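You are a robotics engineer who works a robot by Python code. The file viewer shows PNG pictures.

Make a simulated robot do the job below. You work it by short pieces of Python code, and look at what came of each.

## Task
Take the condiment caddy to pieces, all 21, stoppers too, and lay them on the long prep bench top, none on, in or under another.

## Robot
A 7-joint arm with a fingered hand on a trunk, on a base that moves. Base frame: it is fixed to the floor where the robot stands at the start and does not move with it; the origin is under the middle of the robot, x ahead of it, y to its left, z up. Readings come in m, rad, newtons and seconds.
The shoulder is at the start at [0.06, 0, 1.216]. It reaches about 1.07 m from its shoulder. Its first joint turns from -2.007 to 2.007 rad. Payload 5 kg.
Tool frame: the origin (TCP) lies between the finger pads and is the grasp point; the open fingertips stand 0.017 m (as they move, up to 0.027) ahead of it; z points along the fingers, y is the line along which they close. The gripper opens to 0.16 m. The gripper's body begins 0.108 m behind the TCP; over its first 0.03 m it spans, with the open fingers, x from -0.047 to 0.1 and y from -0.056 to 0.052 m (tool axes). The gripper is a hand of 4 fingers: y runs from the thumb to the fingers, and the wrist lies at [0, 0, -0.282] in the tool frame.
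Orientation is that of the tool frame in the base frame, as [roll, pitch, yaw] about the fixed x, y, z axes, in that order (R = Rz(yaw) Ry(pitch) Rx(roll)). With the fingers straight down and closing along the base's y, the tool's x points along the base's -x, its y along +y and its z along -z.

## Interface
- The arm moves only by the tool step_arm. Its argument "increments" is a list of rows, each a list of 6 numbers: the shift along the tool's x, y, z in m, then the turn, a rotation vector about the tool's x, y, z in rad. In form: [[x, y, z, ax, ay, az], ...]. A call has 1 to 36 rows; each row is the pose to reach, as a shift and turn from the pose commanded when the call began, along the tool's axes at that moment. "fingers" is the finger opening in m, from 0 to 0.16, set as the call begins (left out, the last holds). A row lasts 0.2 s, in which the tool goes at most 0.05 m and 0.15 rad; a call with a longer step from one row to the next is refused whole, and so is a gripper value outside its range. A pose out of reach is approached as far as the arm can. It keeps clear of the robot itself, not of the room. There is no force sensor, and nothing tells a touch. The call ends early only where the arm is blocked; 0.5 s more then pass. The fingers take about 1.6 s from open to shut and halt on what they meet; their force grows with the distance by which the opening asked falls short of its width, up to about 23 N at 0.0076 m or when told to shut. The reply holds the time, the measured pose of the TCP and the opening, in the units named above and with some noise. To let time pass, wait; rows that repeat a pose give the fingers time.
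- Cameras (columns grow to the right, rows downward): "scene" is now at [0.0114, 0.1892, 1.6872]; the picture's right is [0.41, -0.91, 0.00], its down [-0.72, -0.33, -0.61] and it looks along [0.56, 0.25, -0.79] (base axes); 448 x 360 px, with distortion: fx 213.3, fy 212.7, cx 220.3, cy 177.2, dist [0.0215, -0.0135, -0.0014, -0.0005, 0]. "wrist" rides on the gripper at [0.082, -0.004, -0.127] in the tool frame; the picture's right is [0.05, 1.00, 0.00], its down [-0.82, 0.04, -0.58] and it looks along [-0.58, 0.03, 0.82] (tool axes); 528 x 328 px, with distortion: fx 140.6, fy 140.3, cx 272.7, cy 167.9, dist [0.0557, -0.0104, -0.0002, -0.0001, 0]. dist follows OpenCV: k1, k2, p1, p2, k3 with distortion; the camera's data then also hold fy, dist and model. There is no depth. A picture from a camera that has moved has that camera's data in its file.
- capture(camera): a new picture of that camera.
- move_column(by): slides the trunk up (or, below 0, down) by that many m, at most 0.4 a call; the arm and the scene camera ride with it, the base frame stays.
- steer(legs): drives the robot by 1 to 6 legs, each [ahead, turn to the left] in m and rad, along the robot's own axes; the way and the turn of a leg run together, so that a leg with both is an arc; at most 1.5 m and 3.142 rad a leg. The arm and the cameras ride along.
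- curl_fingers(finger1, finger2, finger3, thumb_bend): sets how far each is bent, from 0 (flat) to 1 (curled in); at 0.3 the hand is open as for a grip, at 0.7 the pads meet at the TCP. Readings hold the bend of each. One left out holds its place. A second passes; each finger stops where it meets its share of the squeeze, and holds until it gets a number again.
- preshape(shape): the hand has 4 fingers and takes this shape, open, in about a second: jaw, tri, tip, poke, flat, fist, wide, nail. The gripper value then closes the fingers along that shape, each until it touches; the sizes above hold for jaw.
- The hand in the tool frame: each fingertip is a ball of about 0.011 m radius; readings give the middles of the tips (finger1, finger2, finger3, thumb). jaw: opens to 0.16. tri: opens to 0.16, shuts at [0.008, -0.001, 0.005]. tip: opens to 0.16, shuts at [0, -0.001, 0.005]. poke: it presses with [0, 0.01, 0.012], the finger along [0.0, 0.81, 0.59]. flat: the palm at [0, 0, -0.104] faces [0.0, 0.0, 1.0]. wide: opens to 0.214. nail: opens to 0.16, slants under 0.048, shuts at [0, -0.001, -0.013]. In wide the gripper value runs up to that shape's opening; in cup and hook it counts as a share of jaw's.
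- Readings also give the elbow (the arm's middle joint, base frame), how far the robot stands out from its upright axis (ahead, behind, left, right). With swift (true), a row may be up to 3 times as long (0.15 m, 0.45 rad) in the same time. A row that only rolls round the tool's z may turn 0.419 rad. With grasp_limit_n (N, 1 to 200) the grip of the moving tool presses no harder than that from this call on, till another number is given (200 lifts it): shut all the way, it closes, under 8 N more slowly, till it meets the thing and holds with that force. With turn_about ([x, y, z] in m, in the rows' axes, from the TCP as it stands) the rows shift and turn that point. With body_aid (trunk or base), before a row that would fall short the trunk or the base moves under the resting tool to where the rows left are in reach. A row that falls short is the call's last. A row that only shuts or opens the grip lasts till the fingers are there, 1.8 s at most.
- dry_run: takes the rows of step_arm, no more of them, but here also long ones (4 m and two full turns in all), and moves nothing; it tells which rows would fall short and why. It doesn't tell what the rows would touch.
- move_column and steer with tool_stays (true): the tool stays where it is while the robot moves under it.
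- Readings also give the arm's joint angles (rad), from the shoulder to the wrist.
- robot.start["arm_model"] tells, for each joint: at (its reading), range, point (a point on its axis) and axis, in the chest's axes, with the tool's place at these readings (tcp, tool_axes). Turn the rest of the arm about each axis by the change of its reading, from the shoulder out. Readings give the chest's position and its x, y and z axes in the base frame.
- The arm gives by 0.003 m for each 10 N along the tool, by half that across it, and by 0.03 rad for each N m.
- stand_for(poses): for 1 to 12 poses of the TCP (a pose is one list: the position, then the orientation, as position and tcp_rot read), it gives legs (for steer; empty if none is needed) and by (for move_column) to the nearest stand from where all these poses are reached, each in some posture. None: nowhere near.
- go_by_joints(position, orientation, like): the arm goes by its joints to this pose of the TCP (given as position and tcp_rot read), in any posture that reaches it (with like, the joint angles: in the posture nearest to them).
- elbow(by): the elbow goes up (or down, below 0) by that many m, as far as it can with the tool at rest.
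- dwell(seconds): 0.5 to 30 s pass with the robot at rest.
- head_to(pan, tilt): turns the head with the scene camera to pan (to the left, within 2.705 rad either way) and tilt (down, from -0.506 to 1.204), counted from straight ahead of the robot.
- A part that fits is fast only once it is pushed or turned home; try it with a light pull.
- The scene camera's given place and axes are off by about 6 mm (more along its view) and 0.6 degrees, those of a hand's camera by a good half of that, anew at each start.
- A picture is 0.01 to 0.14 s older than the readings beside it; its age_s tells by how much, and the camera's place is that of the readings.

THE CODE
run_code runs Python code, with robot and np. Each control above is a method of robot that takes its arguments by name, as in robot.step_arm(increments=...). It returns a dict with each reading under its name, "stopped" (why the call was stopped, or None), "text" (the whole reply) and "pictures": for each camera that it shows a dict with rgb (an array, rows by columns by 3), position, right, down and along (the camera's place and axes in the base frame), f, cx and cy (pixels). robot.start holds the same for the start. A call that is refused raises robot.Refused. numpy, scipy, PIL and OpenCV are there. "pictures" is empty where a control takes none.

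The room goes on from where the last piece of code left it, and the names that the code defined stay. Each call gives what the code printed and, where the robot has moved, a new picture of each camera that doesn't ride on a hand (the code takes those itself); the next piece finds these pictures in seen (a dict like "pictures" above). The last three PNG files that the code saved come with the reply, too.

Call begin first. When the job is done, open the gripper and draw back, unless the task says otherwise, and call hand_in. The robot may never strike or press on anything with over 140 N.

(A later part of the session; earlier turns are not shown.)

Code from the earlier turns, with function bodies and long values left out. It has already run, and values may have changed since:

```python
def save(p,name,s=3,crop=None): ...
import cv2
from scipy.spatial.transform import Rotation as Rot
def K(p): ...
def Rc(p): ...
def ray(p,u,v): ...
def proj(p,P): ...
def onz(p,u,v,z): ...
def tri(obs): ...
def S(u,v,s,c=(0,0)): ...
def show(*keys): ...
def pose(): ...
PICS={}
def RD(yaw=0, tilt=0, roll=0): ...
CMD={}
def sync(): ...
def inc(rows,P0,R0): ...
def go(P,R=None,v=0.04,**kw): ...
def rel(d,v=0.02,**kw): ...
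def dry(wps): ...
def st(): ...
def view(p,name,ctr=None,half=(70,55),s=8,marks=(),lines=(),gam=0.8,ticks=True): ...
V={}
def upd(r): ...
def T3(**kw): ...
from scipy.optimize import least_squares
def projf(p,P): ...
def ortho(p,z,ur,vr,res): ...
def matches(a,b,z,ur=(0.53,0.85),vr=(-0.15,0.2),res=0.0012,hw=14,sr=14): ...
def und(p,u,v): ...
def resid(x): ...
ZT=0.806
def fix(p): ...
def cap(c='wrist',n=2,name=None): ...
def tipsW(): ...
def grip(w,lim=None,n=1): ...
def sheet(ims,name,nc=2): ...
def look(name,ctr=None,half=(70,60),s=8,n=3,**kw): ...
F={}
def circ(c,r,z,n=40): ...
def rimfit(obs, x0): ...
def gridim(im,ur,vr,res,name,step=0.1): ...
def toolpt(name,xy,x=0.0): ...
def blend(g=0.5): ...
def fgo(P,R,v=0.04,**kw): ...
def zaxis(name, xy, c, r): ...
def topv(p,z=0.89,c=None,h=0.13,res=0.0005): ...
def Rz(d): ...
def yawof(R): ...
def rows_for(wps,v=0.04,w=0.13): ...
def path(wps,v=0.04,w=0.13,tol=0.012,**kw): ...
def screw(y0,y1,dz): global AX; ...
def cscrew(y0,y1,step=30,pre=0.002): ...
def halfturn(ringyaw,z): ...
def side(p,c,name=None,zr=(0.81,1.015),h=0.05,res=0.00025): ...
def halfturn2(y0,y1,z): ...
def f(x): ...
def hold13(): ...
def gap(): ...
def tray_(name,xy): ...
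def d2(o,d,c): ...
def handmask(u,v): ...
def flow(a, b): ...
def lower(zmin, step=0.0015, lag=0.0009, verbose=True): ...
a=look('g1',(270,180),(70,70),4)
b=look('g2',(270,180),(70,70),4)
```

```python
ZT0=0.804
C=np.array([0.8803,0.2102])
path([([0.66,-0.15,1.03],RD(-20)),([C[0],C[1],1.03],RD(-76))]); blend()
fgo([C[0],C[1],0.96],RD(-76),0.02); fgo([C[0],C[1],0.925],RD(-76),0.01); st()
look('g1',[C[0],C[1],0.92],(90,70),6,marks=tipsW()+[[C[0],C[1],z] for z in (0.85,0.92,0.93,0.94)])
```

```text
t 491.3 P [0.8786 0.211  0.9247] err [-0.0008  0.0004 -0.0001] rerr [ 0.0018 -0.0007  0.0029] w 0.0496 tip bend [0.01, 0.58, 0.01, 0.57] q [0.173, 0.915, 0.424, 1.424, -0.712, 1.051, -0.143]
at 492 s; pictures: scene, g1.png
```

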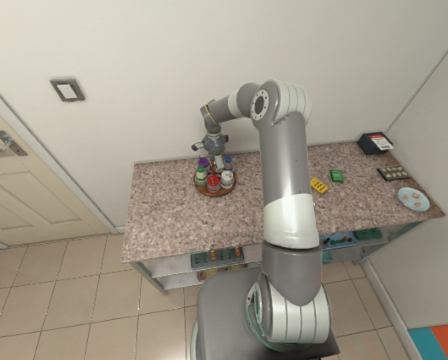

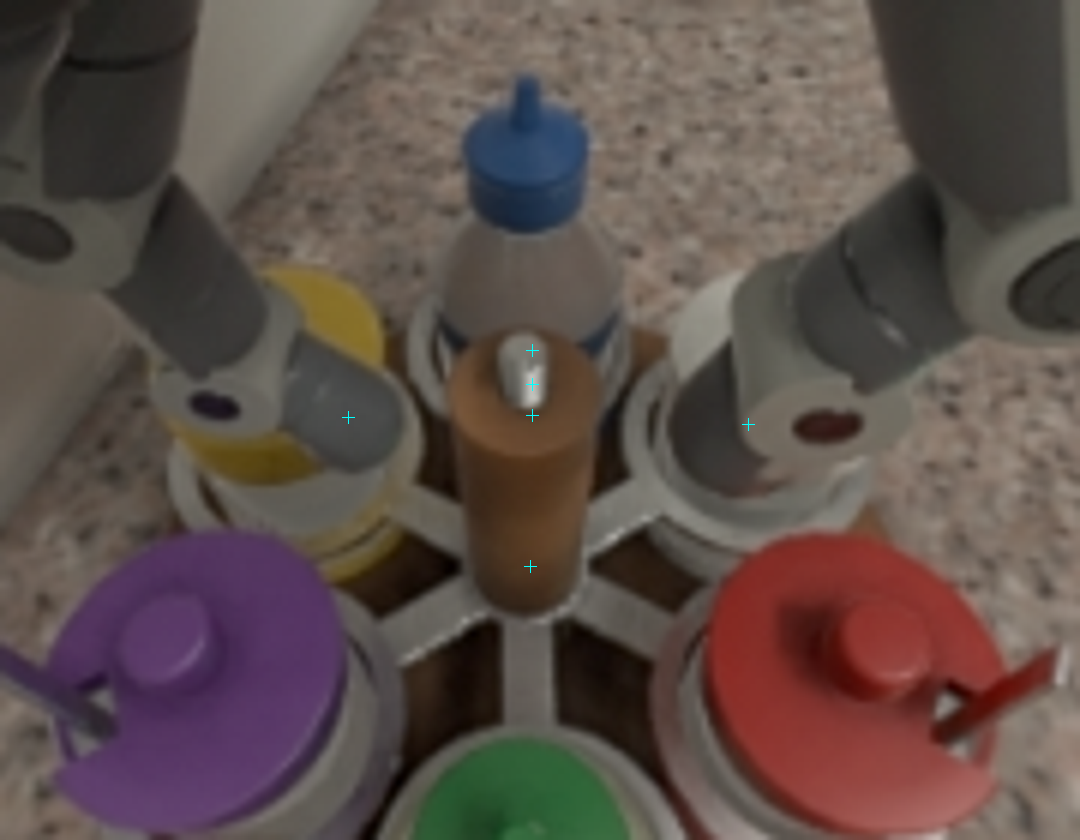

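```python
def tmove(d,v=0.005): return rel(CMD['R']@np.array(d,float),v)
tmove([0.0007,0.002,0]); grip(0.0,10); st(); hold13(); print(gap())
a=look('g1',(270,170),(70,70),4)
rel([0,0,0.008],0.002); st()
b=look('g2',(270,170),(70,70),4); sheet([a,b],'sh')
```

```text
t 494.1 P [0.8807 0.2116 0.9225] err [-0.0005 -0.0001 -0.0023] rerr [ 0.0008 -0.0007  0.0029] w 0.0237 tip bend [0.13, 0.65, 0.13, 0.63] q [0.169, 0.92, 0.424, 1.414, -0.714, 1.054, -0.145]
0.024100000000000003
t 496.7 P [0.8812 0.2131 0.9334] err [-0.      0.0013  0.0006] rerr [ 0.0008 -0.0007  0.0029] w 0.1341 fingers bend [0.06, 0.65, 0.04, 0.63] q [0.169, 0.904, 0.426, 1.415, -0.712, 1.068, -0.15]
at 497 s; pictures: scene, g1.png, g2.png, sh.png
```

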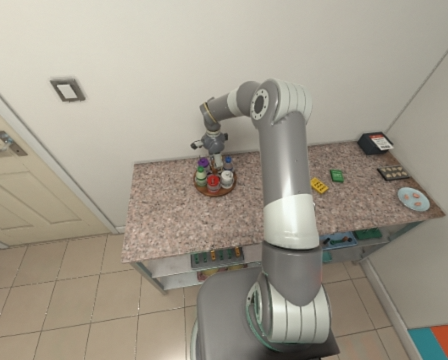

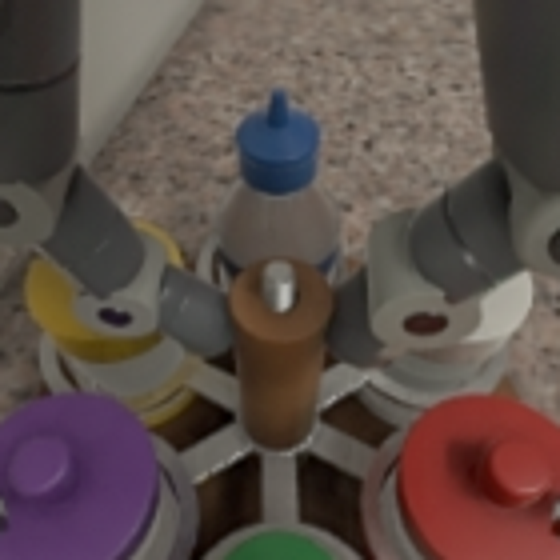

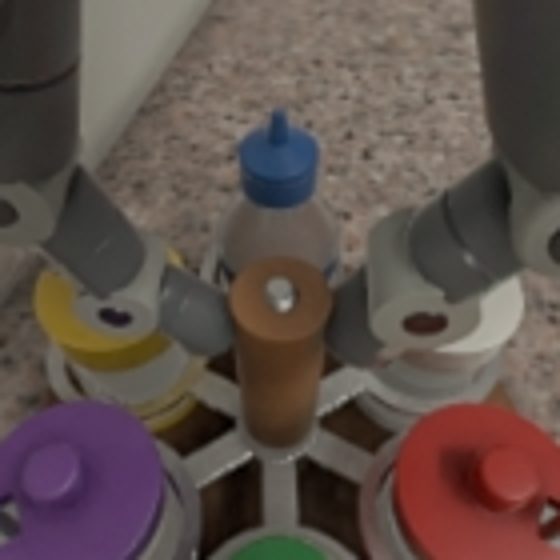

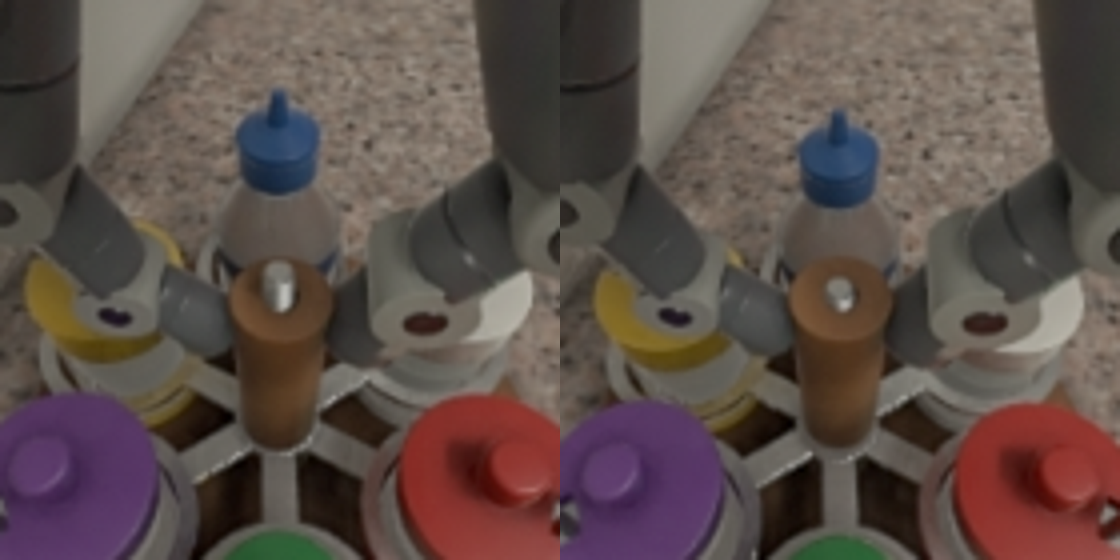

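```python
rel([0,0,0.11],0.008); st()
a=look('g1',(270,160),(70,70),4)
path([([0.75,-0.14,1.04],RD(-20)),([0.75,-0.14,0.92],RD(-20))],v=0.03); blend()
fgo([0.75,-0.14,0.889],RD(-20),0.01); st()
b=look('g2',(270,160),(70,70),4)
lower(0.870,0.0015,0.0015)
c=look('g3',(270,160),(70,70),4); sheet([a,b,c],'sh',3)
```

```text
t 500.4 P [0.8808 0.2111 1.0435] err [-0.0004 -0.0007  0.0007] rerr [ 0.0008 -0.0007  0.0029] w 0.134 fingers bend [0.06, 0.65, 0.04, 0.63] q [0.199, 0.759, 0.475, 1.374, -0.723, 1.292, -0.267]
t 506.1 P [ 0.7503 -0.139   0.8884] err [ 0.0001  0.0005 -0.0003] rerr [-0.0018  0.0007  0.0002] w 0.1341 fingers bend [0.06, 0.65, 0.04, 0.63] q [0.892, 0.887, 0.52, 1.662, -0.824, 0.88, -1.536]
touch [(0.8872, -0.4), (0.8857, -1.0), (0.8842, -1.3), (0.8827, -0.9), (0.8812, -1.0), (0.8797, -1.2), (0.8782, -1.5), (0.8767, -1.6), (0.8752, -0.7), (0.8737, 0.5), (0.8722, 1.3), (0.8707, 2.2)] contact z 0.8729462037258748
at 519 s; pictures: scene, g2.png, g3.png, sh.png
```

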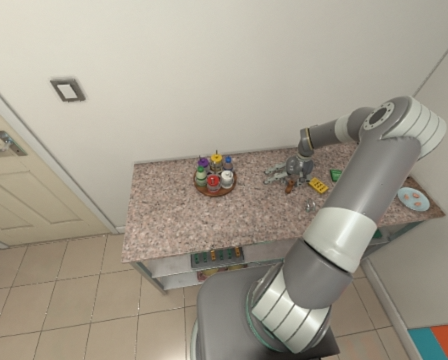

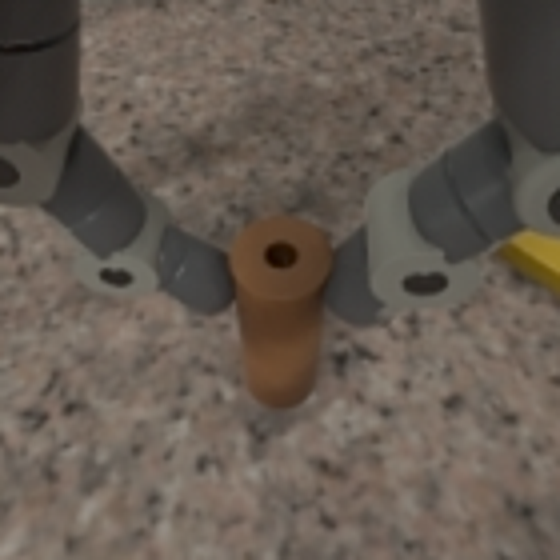

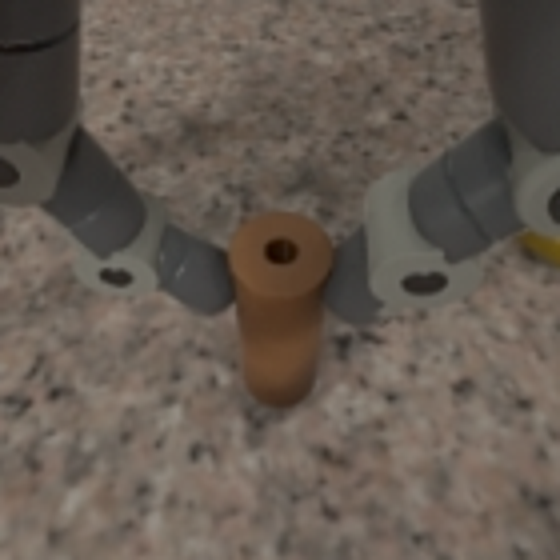

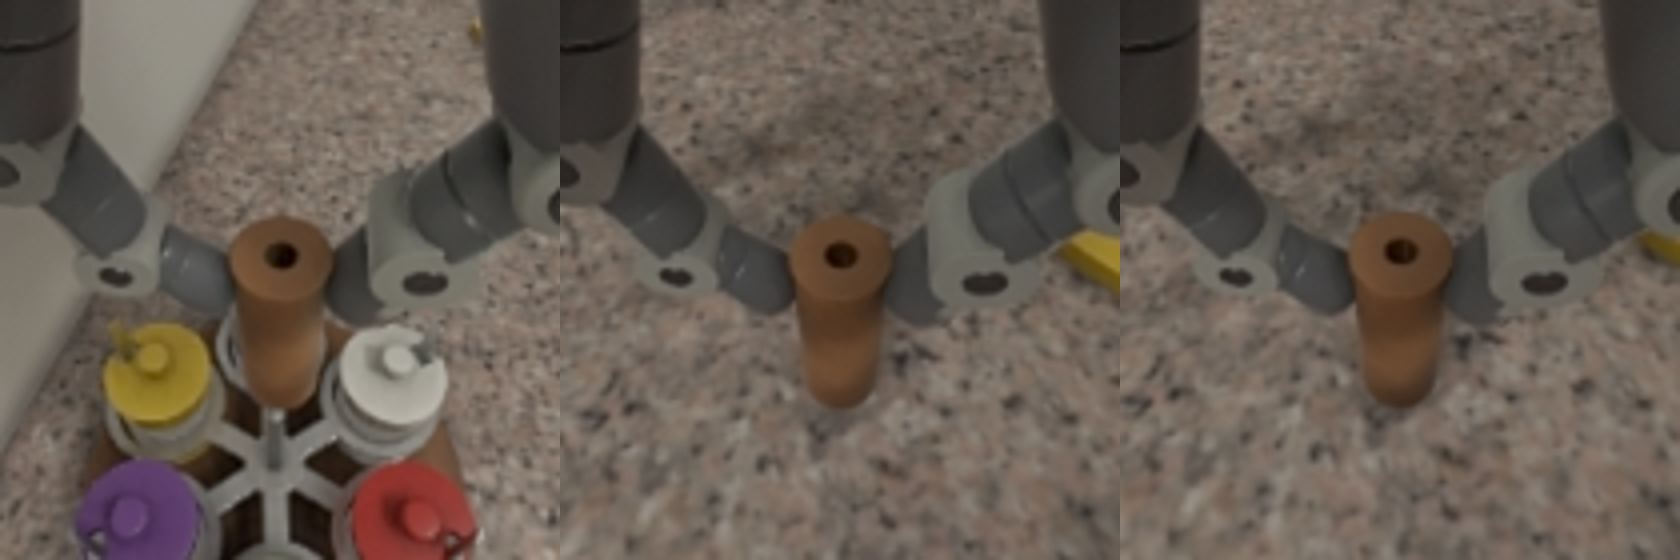

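```python
def lower(zmin,step=0.0015,lag=0.0017,back=True):
    upd(robot.dwell(seconds=0.5)); a=cap(n=2); z0=CMD['P'][2]; log=[];m=0
    while CMD['P'][2]>zmin+1e-6:
        rel([0,0,-step],step+1e-6); upd(robot.dwell(seconds=0.5)); b=cap(n=1); d=flow(a,b)
        l=d[2]-(CMD['P'][2]-z0); log.append((float(round(CMD['P'][2],4)),float(round(l*1000,1))))
        m=min(m,l)
        if l-m>lag: 
            print('touch',log,'contact z',CMD['P'][2]+l-m)
            if back: rel([0,0,(l-m)*0.7],0.003)
            return True
    print('no touch',log); return False
rel([0,0,0.003],0.003); grip(0.034); grip(0.05)
rel([0,0,0.05],0.01); a=look('g1',(270,140),(70,70),4); rel([0,0,0.1],0.03); blend()
fgo([0.84,0.15,1.0],RD(30)); look('m1',[C[0],C[1],0.89],(85,70),7)
fgo([0.84,0.27,1.0],RD(-50)); look('m2',[C[0],C[1],0.89],(85,70),7)
```

```text
at 531 s; pictures: scene, g1.png, m1.png, m2.png
```

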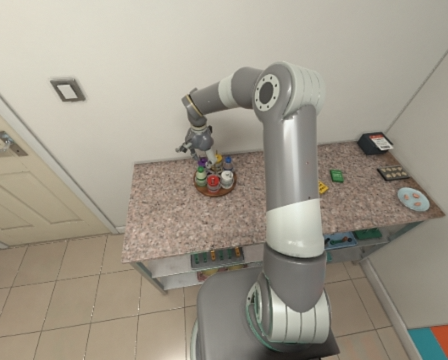

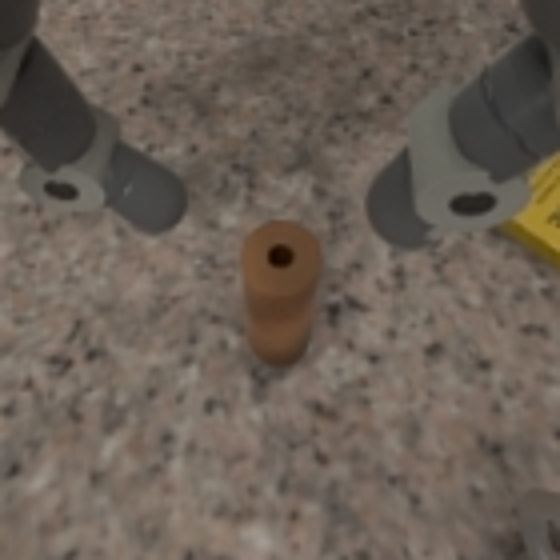

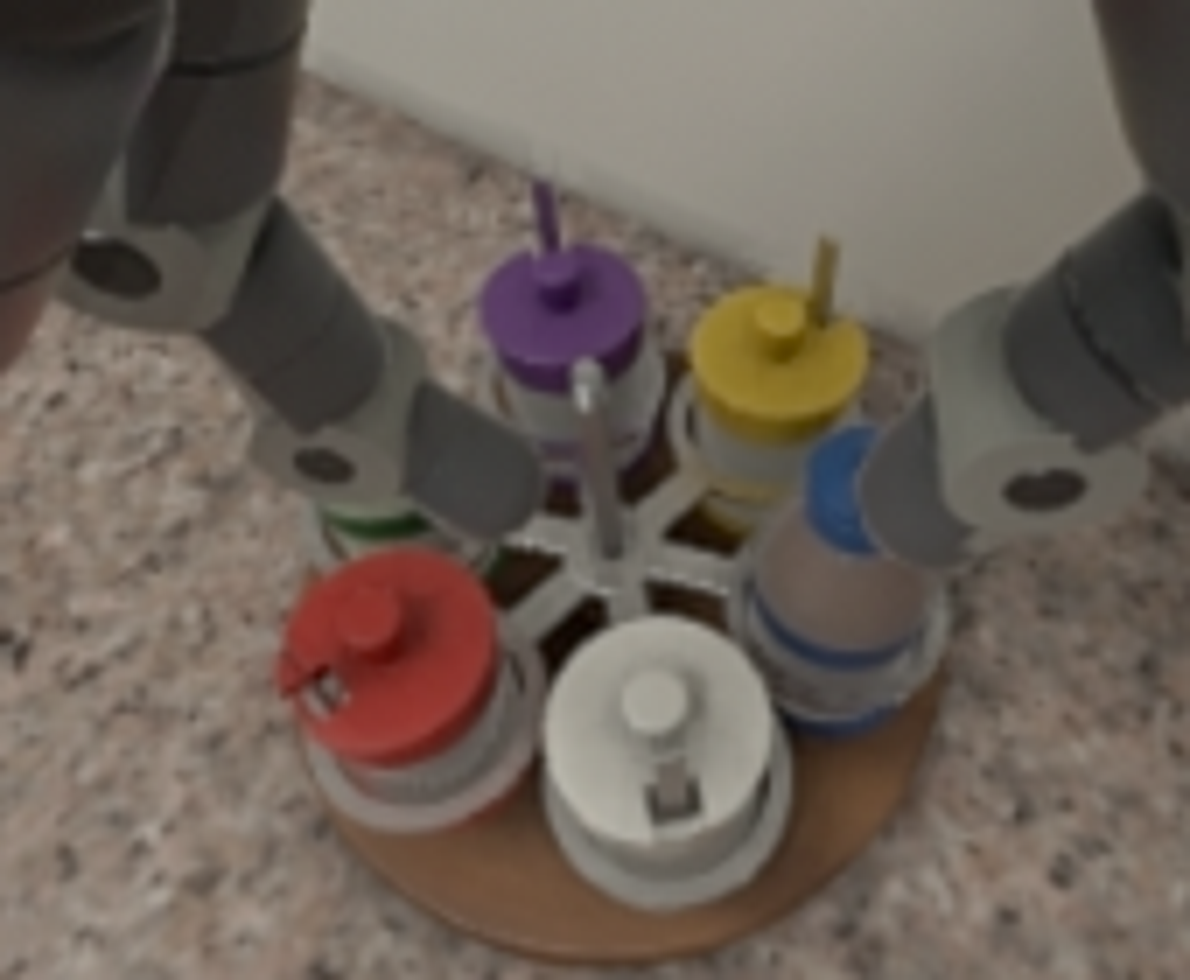

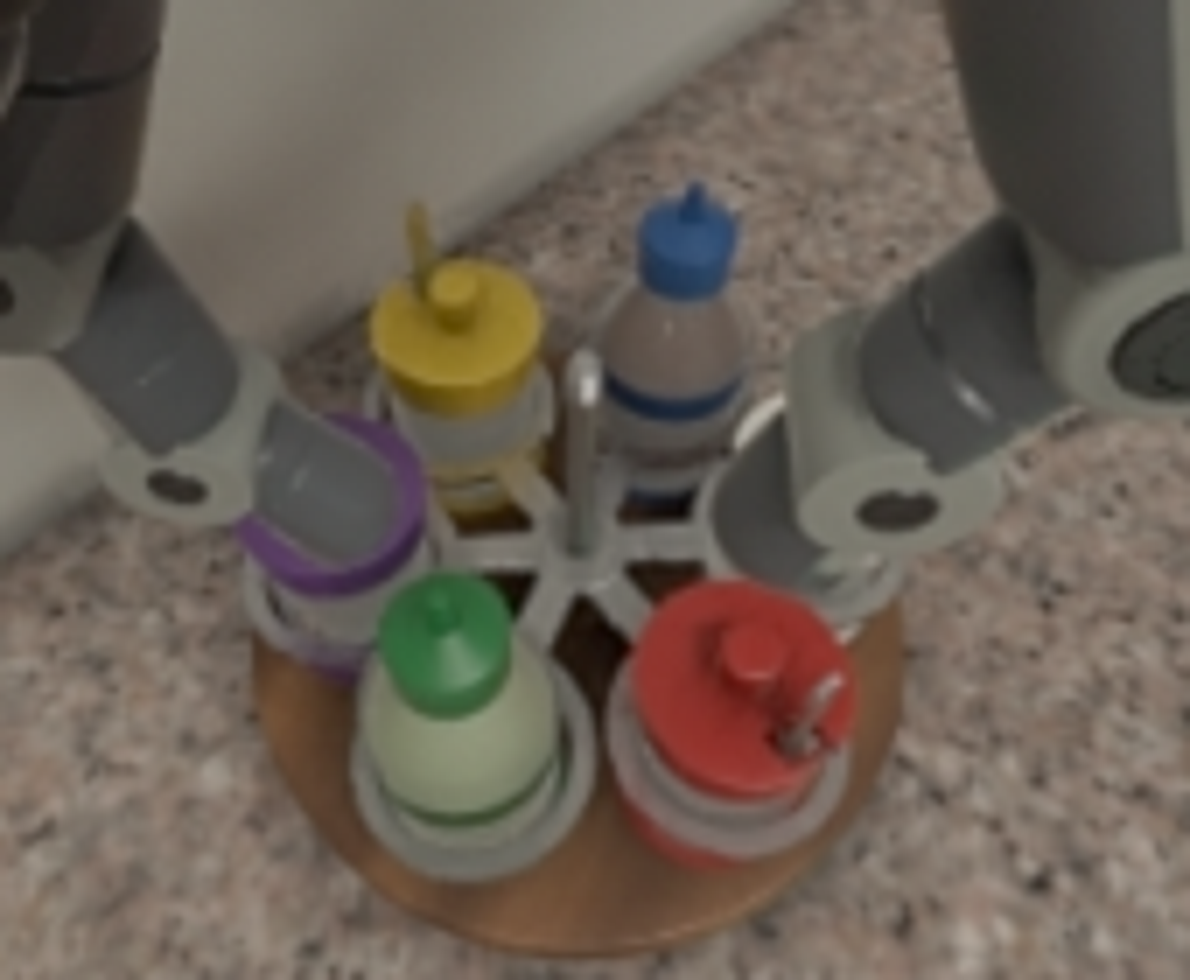

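```python
print('rod',T3(m1=(587,368),m2=(585,358)),T3(m1=(611,551),m2=(579,548)))
G={}
G['red']=T3(m1=(368,612),m2=(752,648))[0]; G['yellow']=T3(m1=(779,316),m2=(453,283))[0]
G['white']=onz(*V['m1'](654,698),.905);G['purple']=onz(*V['m1'](555,270),.905)
G['green']=onz(*V['m2'](437,597),.9395);G['blue']=onz(*V['m2'](697,187),.9395)
for k in G: print(k,G[k],G[k]-F[k],np.degrees(np.arctan2(*(G[k][:2]-C)[::-1])))
g=G['green']
fgo([g[0],g[1],0.99],RD(14),fingers=0.046); fgo([g[0],g[1],0.95],RD(14),0.02); 
a=look('g1',[g[0],g[1],0.913],(70,70),4,marks=tipsW()+[[g[0],g[1],z] for z in (0.913,0.9395)])
fgo([g[0],g[1],0.917],RD(14),0.01); st()
b=look('g2',[g[0],g[1],0.913],(70,70),4,marks=tipsW()+[[g[0],g[1],z] for z in (0.913,0.9395)]); sheet([a,b],'sh')
```

```text
rod (array([0.8838, 0.2079, 0.9407]), array([0.0003, 0.0003])) (array([0.8826, 0.2084, 0.8493]), array([0.0001, 0.0001]))
red [0.8145 0.2261 0.9072] [-0.0029 -0.0022  0.0031] 166.44376230384734
yellow [0.9516 0.1907 0.9068] [-0.0009  0.0026  0.0016] -15.276372502778324
white [0.8348 0.1571 0.905 ] [-0.0004  0.0001  0.0009] -130.5837391411667
purple [0.9313 0.2594 0.905 ] [-0.0019  0.001  -0.0006] 43.949010522878055
green [0.8639 0.2769 0.9395] [-0.004  -0.0001 -0.0002] 103.81579407424285
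blue [0.9038 0.1382 0.9395] [-0.0007 -0.0009  0.0001] -71.94420933335961
t 535.6 P [0.8619 0.2781 0.9179] err [-0.001   0.0006  0.0004] rerr [-0.0004  0.0014 -0.0009] w 0.0468 tip bend [0.05, 0.59, 0.05, 0.58] q [0.213, 0.986, 0.661, 1.447, -0.984, 1.108, -1.475]
at 536 s; pictures: scene, g1.png, g2.png, sh.png
```

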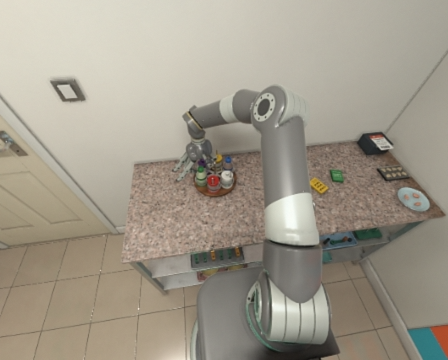

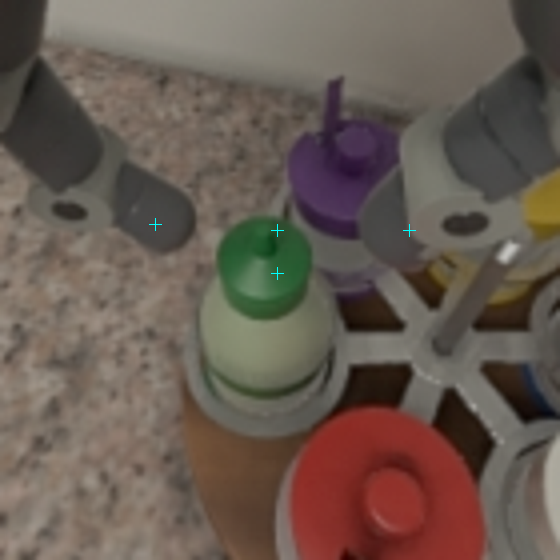

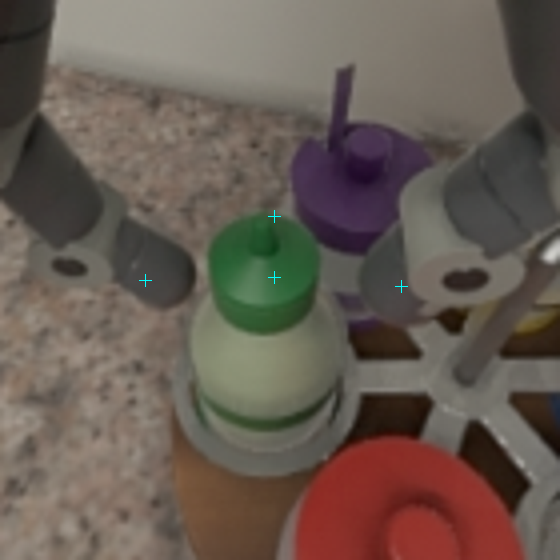

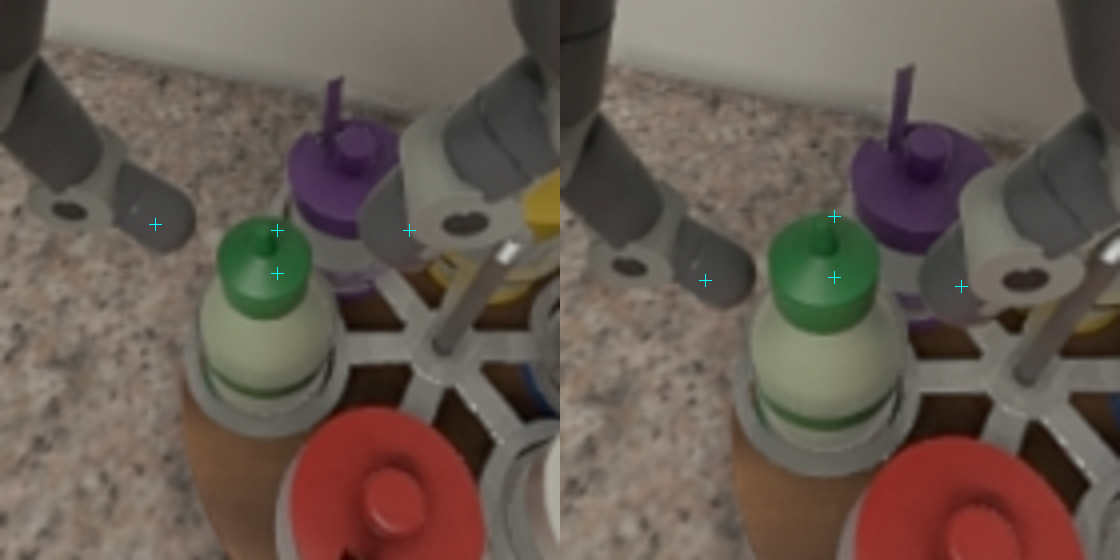

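```python
tmove([0.0005,0.0037,0]); grip(0.0,12); st(); hold13(); print(gap())
a=look('g1',(270,160),(70,70),4)
rel([0,0,0.008],0.002); st()
b=look('g2',(270,160),(70,70),4); sheet([a,b],'sh')
```

```text
t 538.6 P [0.8626 0.2805 0.9178] err [ 0.0011 -0.0004  0.0003] rerr [ 0.0018  0.0004 -0.0039] w 0.0264 tip bend [0.14, 0.65, 0.13, 0.63] q [0.208, 0.986, 0.663, 1.447, -0.983, 1.108, -1.471]
0.025799999999999997
t 541.4 P [0.8651 0.2807 0.9248] err [ 0.0036 -0.0003 -0.0007] rerr [ 0.0018  0.0004 -0.0039] w 0.1286 fingers bend [0.09, 0.65, 0.05, 0.63] q [0.209, 0.976, 0.665, 1.443, -0.979, 1.122, -1.482]
at 542 s; pictures: scene, g1.png, g2.png, sh.png
```

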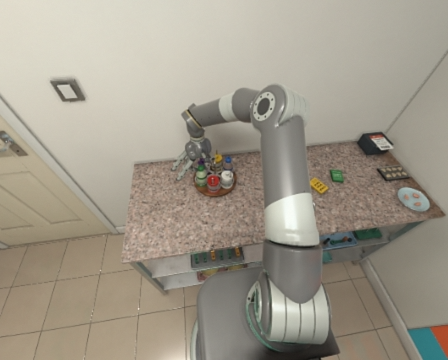

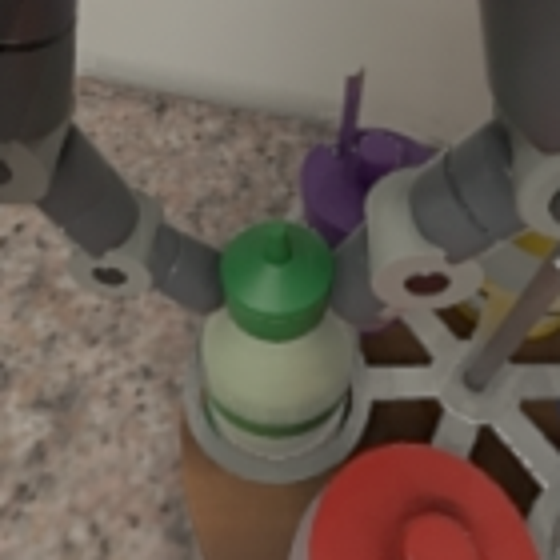

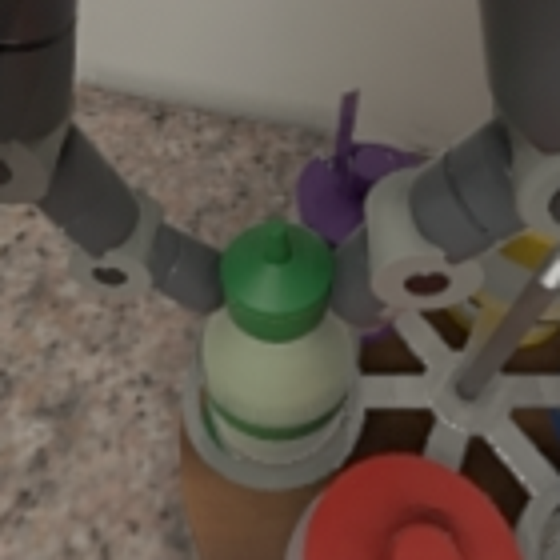

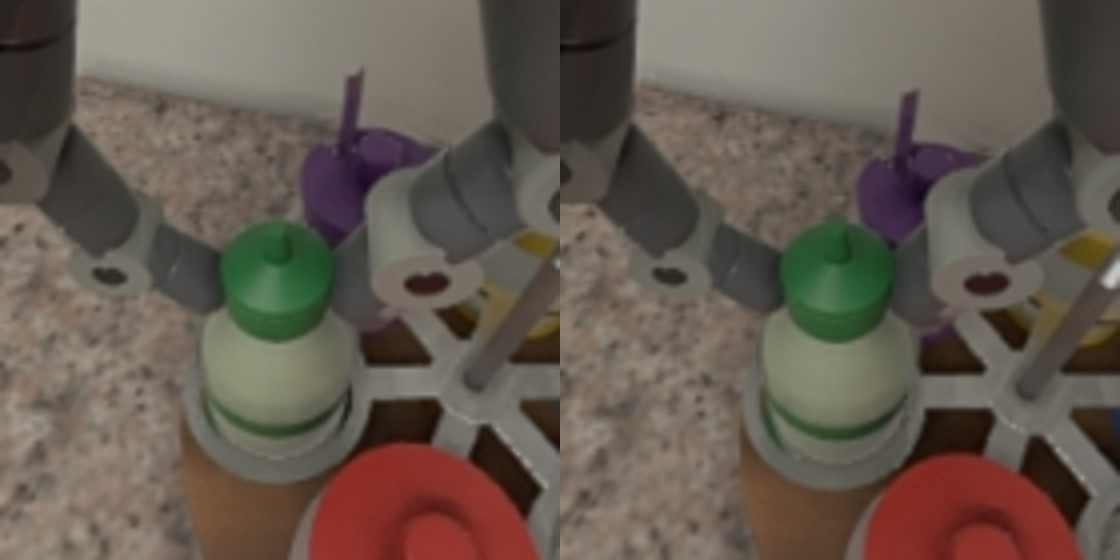

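```python
rel([0,0,-0.008],0.002); grip(0.0,200); hold13(); st()
rel([0,0,-0.003],0.002); st()
ims=[look('g1',(270,150),(50,50),6)]
for y in (34,54):
    go(CMD['P'],RD(y),w=0.06); st(); ims.append(look('g2',(270,150),(50,50),6))
sheet(ims,'sh',3)
```

```text
t 544.7 P [0.8642 0.2811 0.9177] err [0.0026 0.0001 0.0002] rerr [-0.0004  0.0004 -0.0039] w 0.1377 fingers bend [0.01, 0.65, 0.01, 0.63] q [0.206, 0.988, 0.66, 1.44, -0.981, 1.112, -1.477]
t 545.2 P [0.8645 0.2827 0.9174] err [0.003  0.0017 0.0029] rerr [-0.0014  0.0004 -0.0009] w 0.1393 fingers bend [0.0, 0.65, 0.01, 0.63] q [0.206, 0.99, 0.66, 1.438, -0.981, 1.11, -1.477]
t 547.2 P [0.8642 0.2833 0.9161] err [0.0027 0.0024 0.0016] rerr [ 0.0016 -0.009   0.0118] w 0.1393 fingers bend [0.0, 0.65, 0.01, 0.63] q [0.227, 1.002, 0.696, 1.447, -1.025, 1.112, -1.784]
t 549.1 P [0.8643 0.2814 0.9169] err [0.0028 0.0005 0.0024] rerr [-0.0026 -0.005   0.0109] w 0.1386 fingers bend [0.0, 0.65, 0.01, 0.64] q [0.258, 1.021, 0.749, 1.445, -1.08, 1.15, -2.126]
at 550 s; pictures: scene, g1.png, g2.png, sh.png
```

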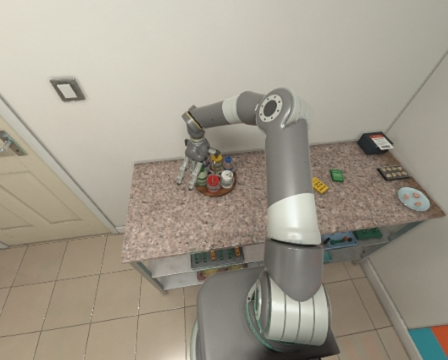

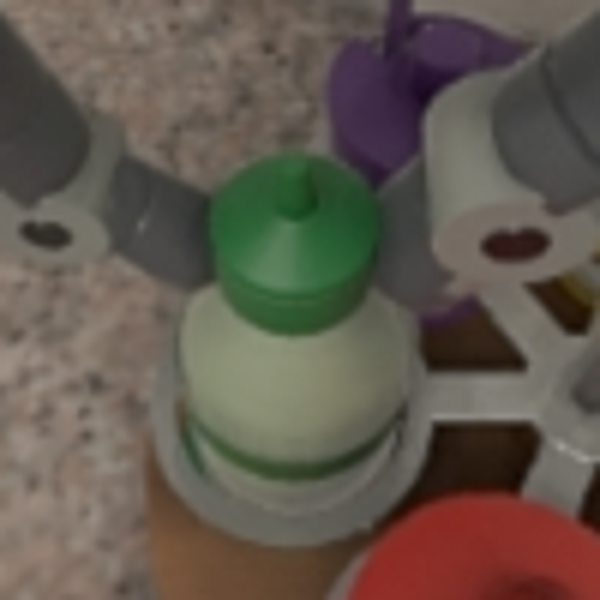

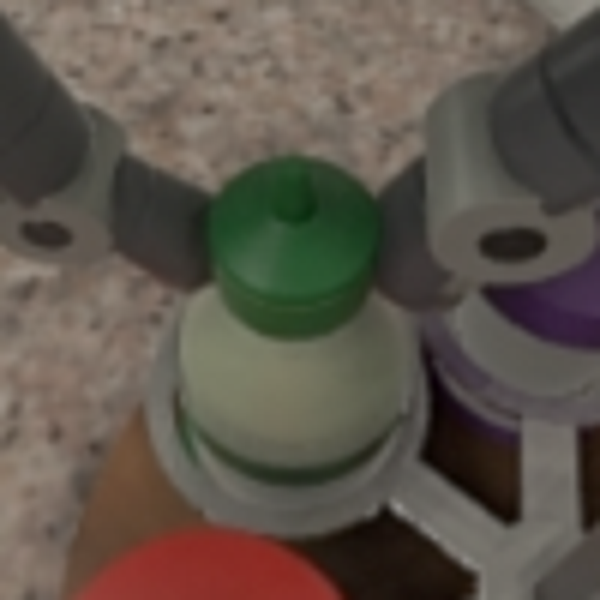

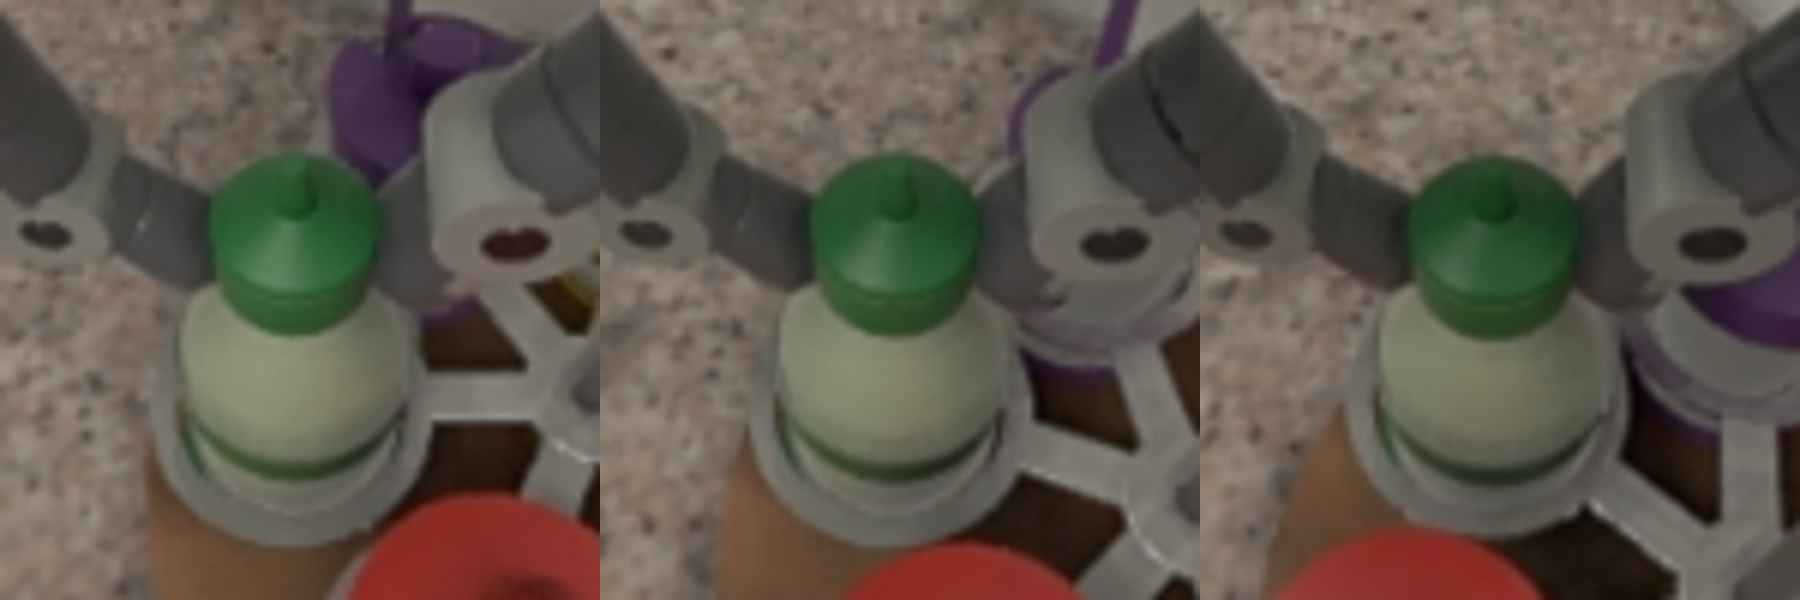

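```python
rel([0.0025,0.001,0.0025],0.003); grip(0.046); rel([0,0,0.09],0.02); blend()
fgo([0.87,0.22,1.02],RD(60)); 
fgo([0.865,0.20,0.985],RD(62,15),0.02); st()
look('g1',[0.865,0.28,0.875],(50,50),10)
```

```text
t 555.1 P [0.8659 0.2009 0.9859] err [0.0004 0.0004 0.0005] rerr [ 0.0005  0.0027 -0.0024] w 0.0454 tip bend [0.01, 0.58, 0.01, 0.59] q [0.653, 0.918, 0.944, 1.632, -0.923, 0.965, -2.454]
at 556 s; pictures: scene, g1.png
```

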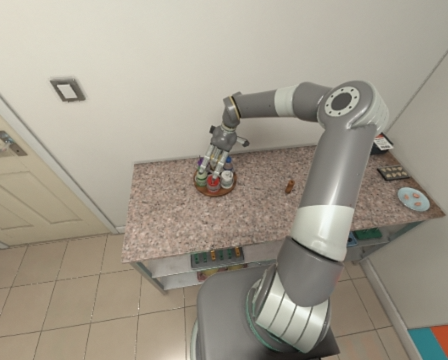

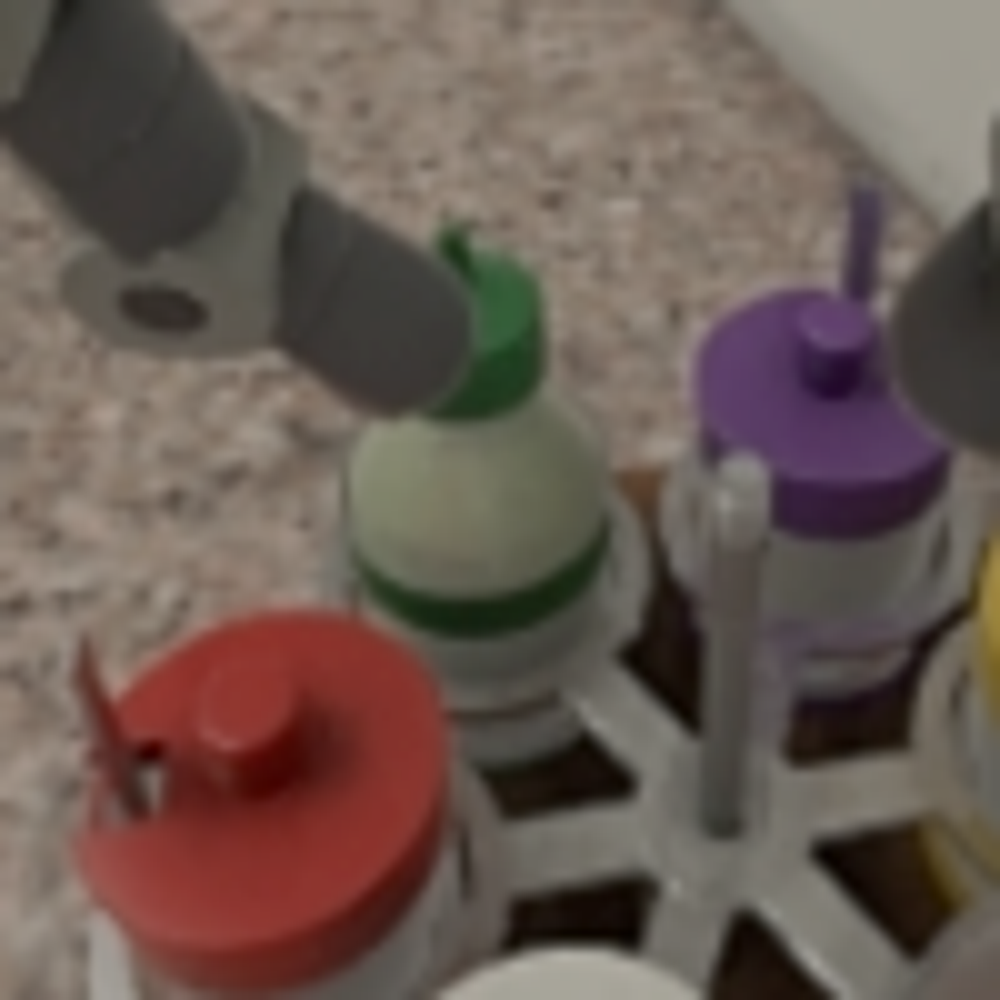

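```python
def marks(c,zs): return [[c[0],c[1],z] for z in zs]
def tooloff(name,xy,z):
    p=V[name](*xy)[0]; X=onz(*V[name](*xy),z); P,R=p['tool']; return R.T@(X-P),X
g=G['red']
fgo([0.85,0.21,1.01],RD(40),0.02,fingers=0.03)
fgo([g[0],g[1],1.01],RD(-195)); fgo([g[0],g[1],0.94],RD(-195),0.02)
a=look('g1',[g[0],g[1],0.90],(45,45),6,marks=tipsW()+marks(g,(0.905,)))
fgo([g[0],g[1],0.912],RD(-195),0.01); st()
b=look('g2',[g[0],g[1],0.90],(45,45),6,marks=tipsW()+marks(g,(0.905,))); sheet([a,b],'sh')
```

```text
t 567.0 P [0.8149 0.2261 0.9104] err [ 0.0002  0.     -0.0008] rerr [-0.0018 -0.0014  0.0001] w 0.0304 tip bend [0.01, 0.63, 0.01, 0.62] q [-0.129, 0.768, 0.012, 1.674, -0.23, 0.819, 1.777]
at 567 s; pictures: scene, g1.png, g2.png, sh.png
```

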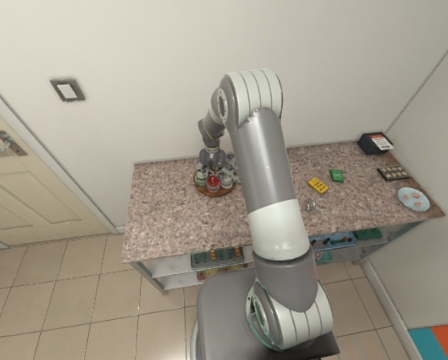

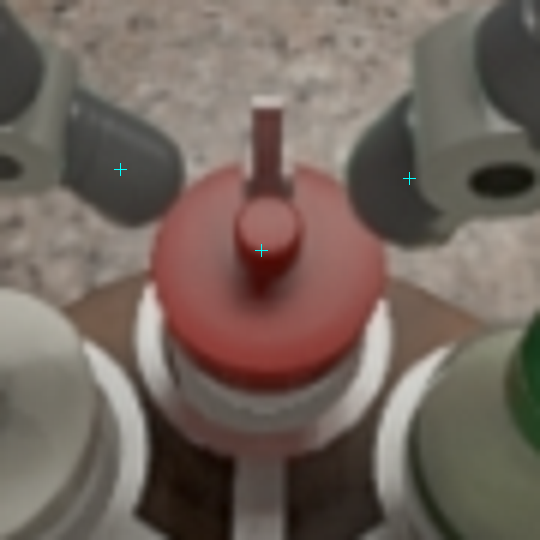

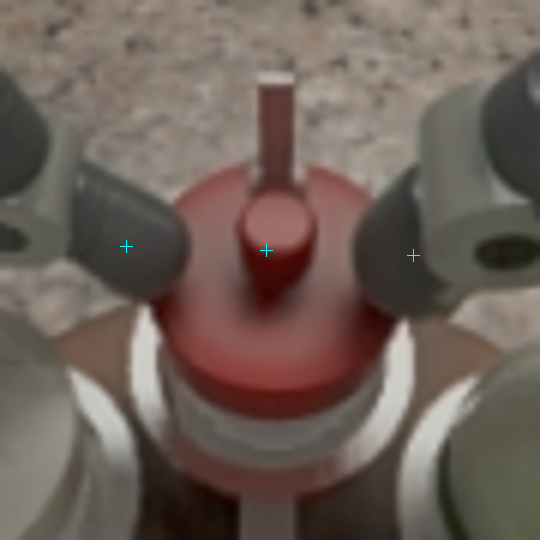

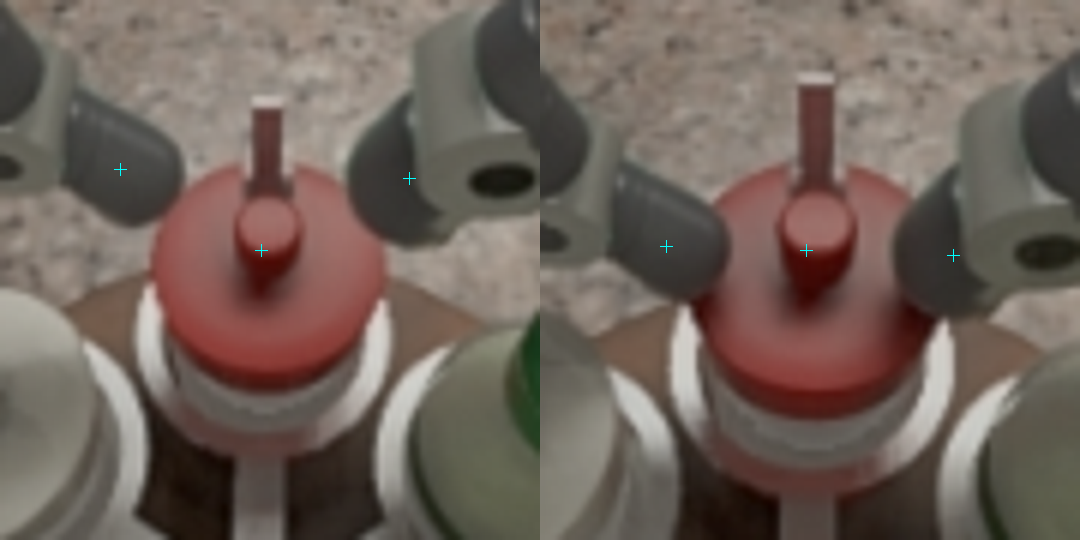

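```python
print(T3(g1=(268,224),g2=(278,220)))
for nm,xy in (('g1',(268,224)),('g2',(278,220))): print(tooloff(nm,xy,0.905))
print(rimfit([('g1',(151,265)),('g1',(387,265)),('g1',(268,372)),('g1',(200,345)),('g1',(340,345)),('g1',(210,178)),('g1',(325,178)),('g2',(275,392)),('g2',(200,365)),('g2',(350,365)),('g2',(220,177)),('g2',(335,177))],[.816,.228,.89,.027]))
print(rimfit([('g2',(242,220)),('g2',(315,220)),('g2',(278,190)),('g2',(278,249))],[.816,.228,.905,.007]))
for nm in ('g1','g2'):
    p=PICS[nm];P,R=p['tool']; print(R.T@(p['position']-P))
```

```text
(array([0.8109, 0.2286, 0.9091]), array([0.0004, 0.0004]))
(array([-0.0075, -0.0009,  0.0369]), array([0.8086, 0.2288, 0.905 ]))
(array([-0.0072, -0.0021,  0.0054]), array([0.8084, 0.2297, 0.905 ]))
(array([0.8086, 0.2291, 0.8886, 0.0262]), np.float64(0.0010527793349142667))
(array([0.8943, 0.2087, 1.0359, 0.    ]), np.float64(2.6869004819583113e-08))
[ 0.0809 -0.0032 -0.1241]
[ 0.081  -0.0037 -0.1257]
at 567 s; pictures: none, as the robot has not moved
```

```python
tmove([-0.0065,-0.0012,0]); grip(0.024)
go([*CMD['P'][:2],0.9065],None,0.003); st()
b=look('g2',(270,170),(45,45),8,marks=tipsW())
```

```text
t 569.8 P [0.8079 0.2289 0.9095] err [-0.0008 -0.0001  0.003 ] rerr [ 0.0024  0.0006 -0.0009] w 0.0249 tip bend [0.03, 0.64, 0.01, 0.64] q [-0.134, 0.757, 0.014, 1.7, -0.222, 0.798, 1.785]
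at 570 s; pictures: scene, g2.png
```

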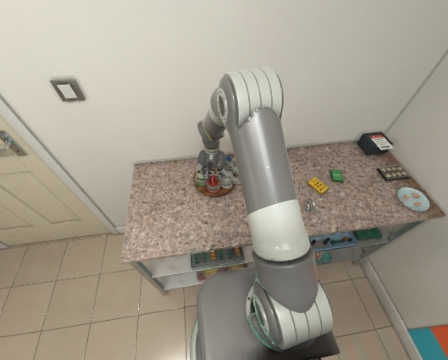

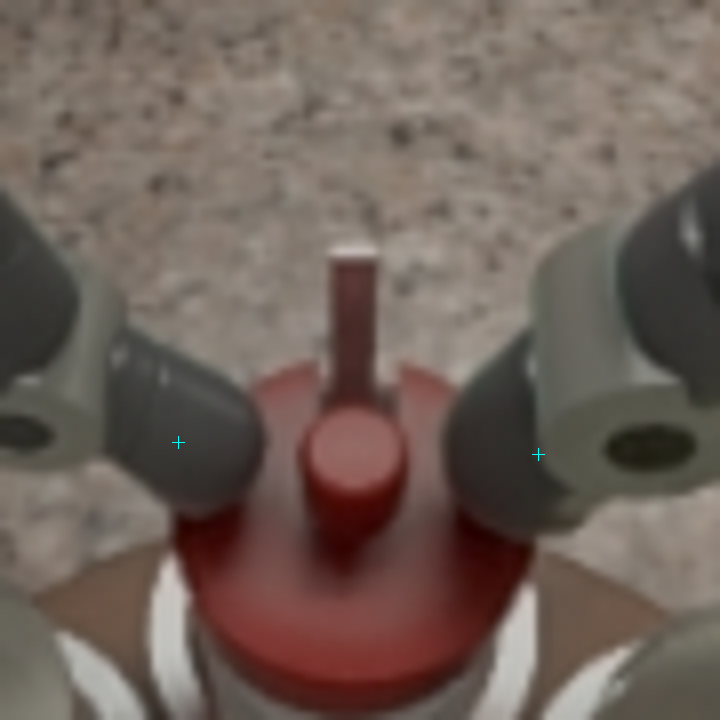

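```python
rel([0,0,0.002]); tmove([0.002,0,0]); st()
grip(0.0,8); st(); hold13(); print(gap())
a=look('g1',(270,170),(45,45),6)
rel([0,0,0.008],0.002); st()
b=look('g2',(270,170),(45,45),6); sheet([a,b],'sh')
```

```text
t 571.1 P [0.8092 0.2291 0.9101] err [-0.0015  0.0007  0.0016] rerr [ 0.0044  0.0006 -0.0009] w 0.0234 tip bend [0.03, 0.64, 0.01, 0.64] q [-0.131, 0.756, 0.016, 1.7, -0.22, 0.796, 1.782]
t 571.8 P [0.8092 0.2273 0.9101] err [-0.0014 -0.0011  0.0016] rerr [ 0.0024  0.0006 -0.0009] w 0.0126 tip bend [0.04, 0.66, 0.01, 0.67] q [-0.133, 0.756, 0.014, 1.698, -0.222, 0.799, 1.782]
0.013200000000000003
t 574.4 P [0.8097 0.2261 0.9155] err [-0.001  -0.0023 -0.001 ] rerr [-0.0028 -0.0024  0.0001] w 0.118 fingers bend [0.13, 0.67, 0.0, 0.67] q [-0.136, 0.749, 0.01, 1.695, -0.227, 0.815, 1.778]
at 575 s; pictures: scene, g1.png, g2.png, sh.png
```

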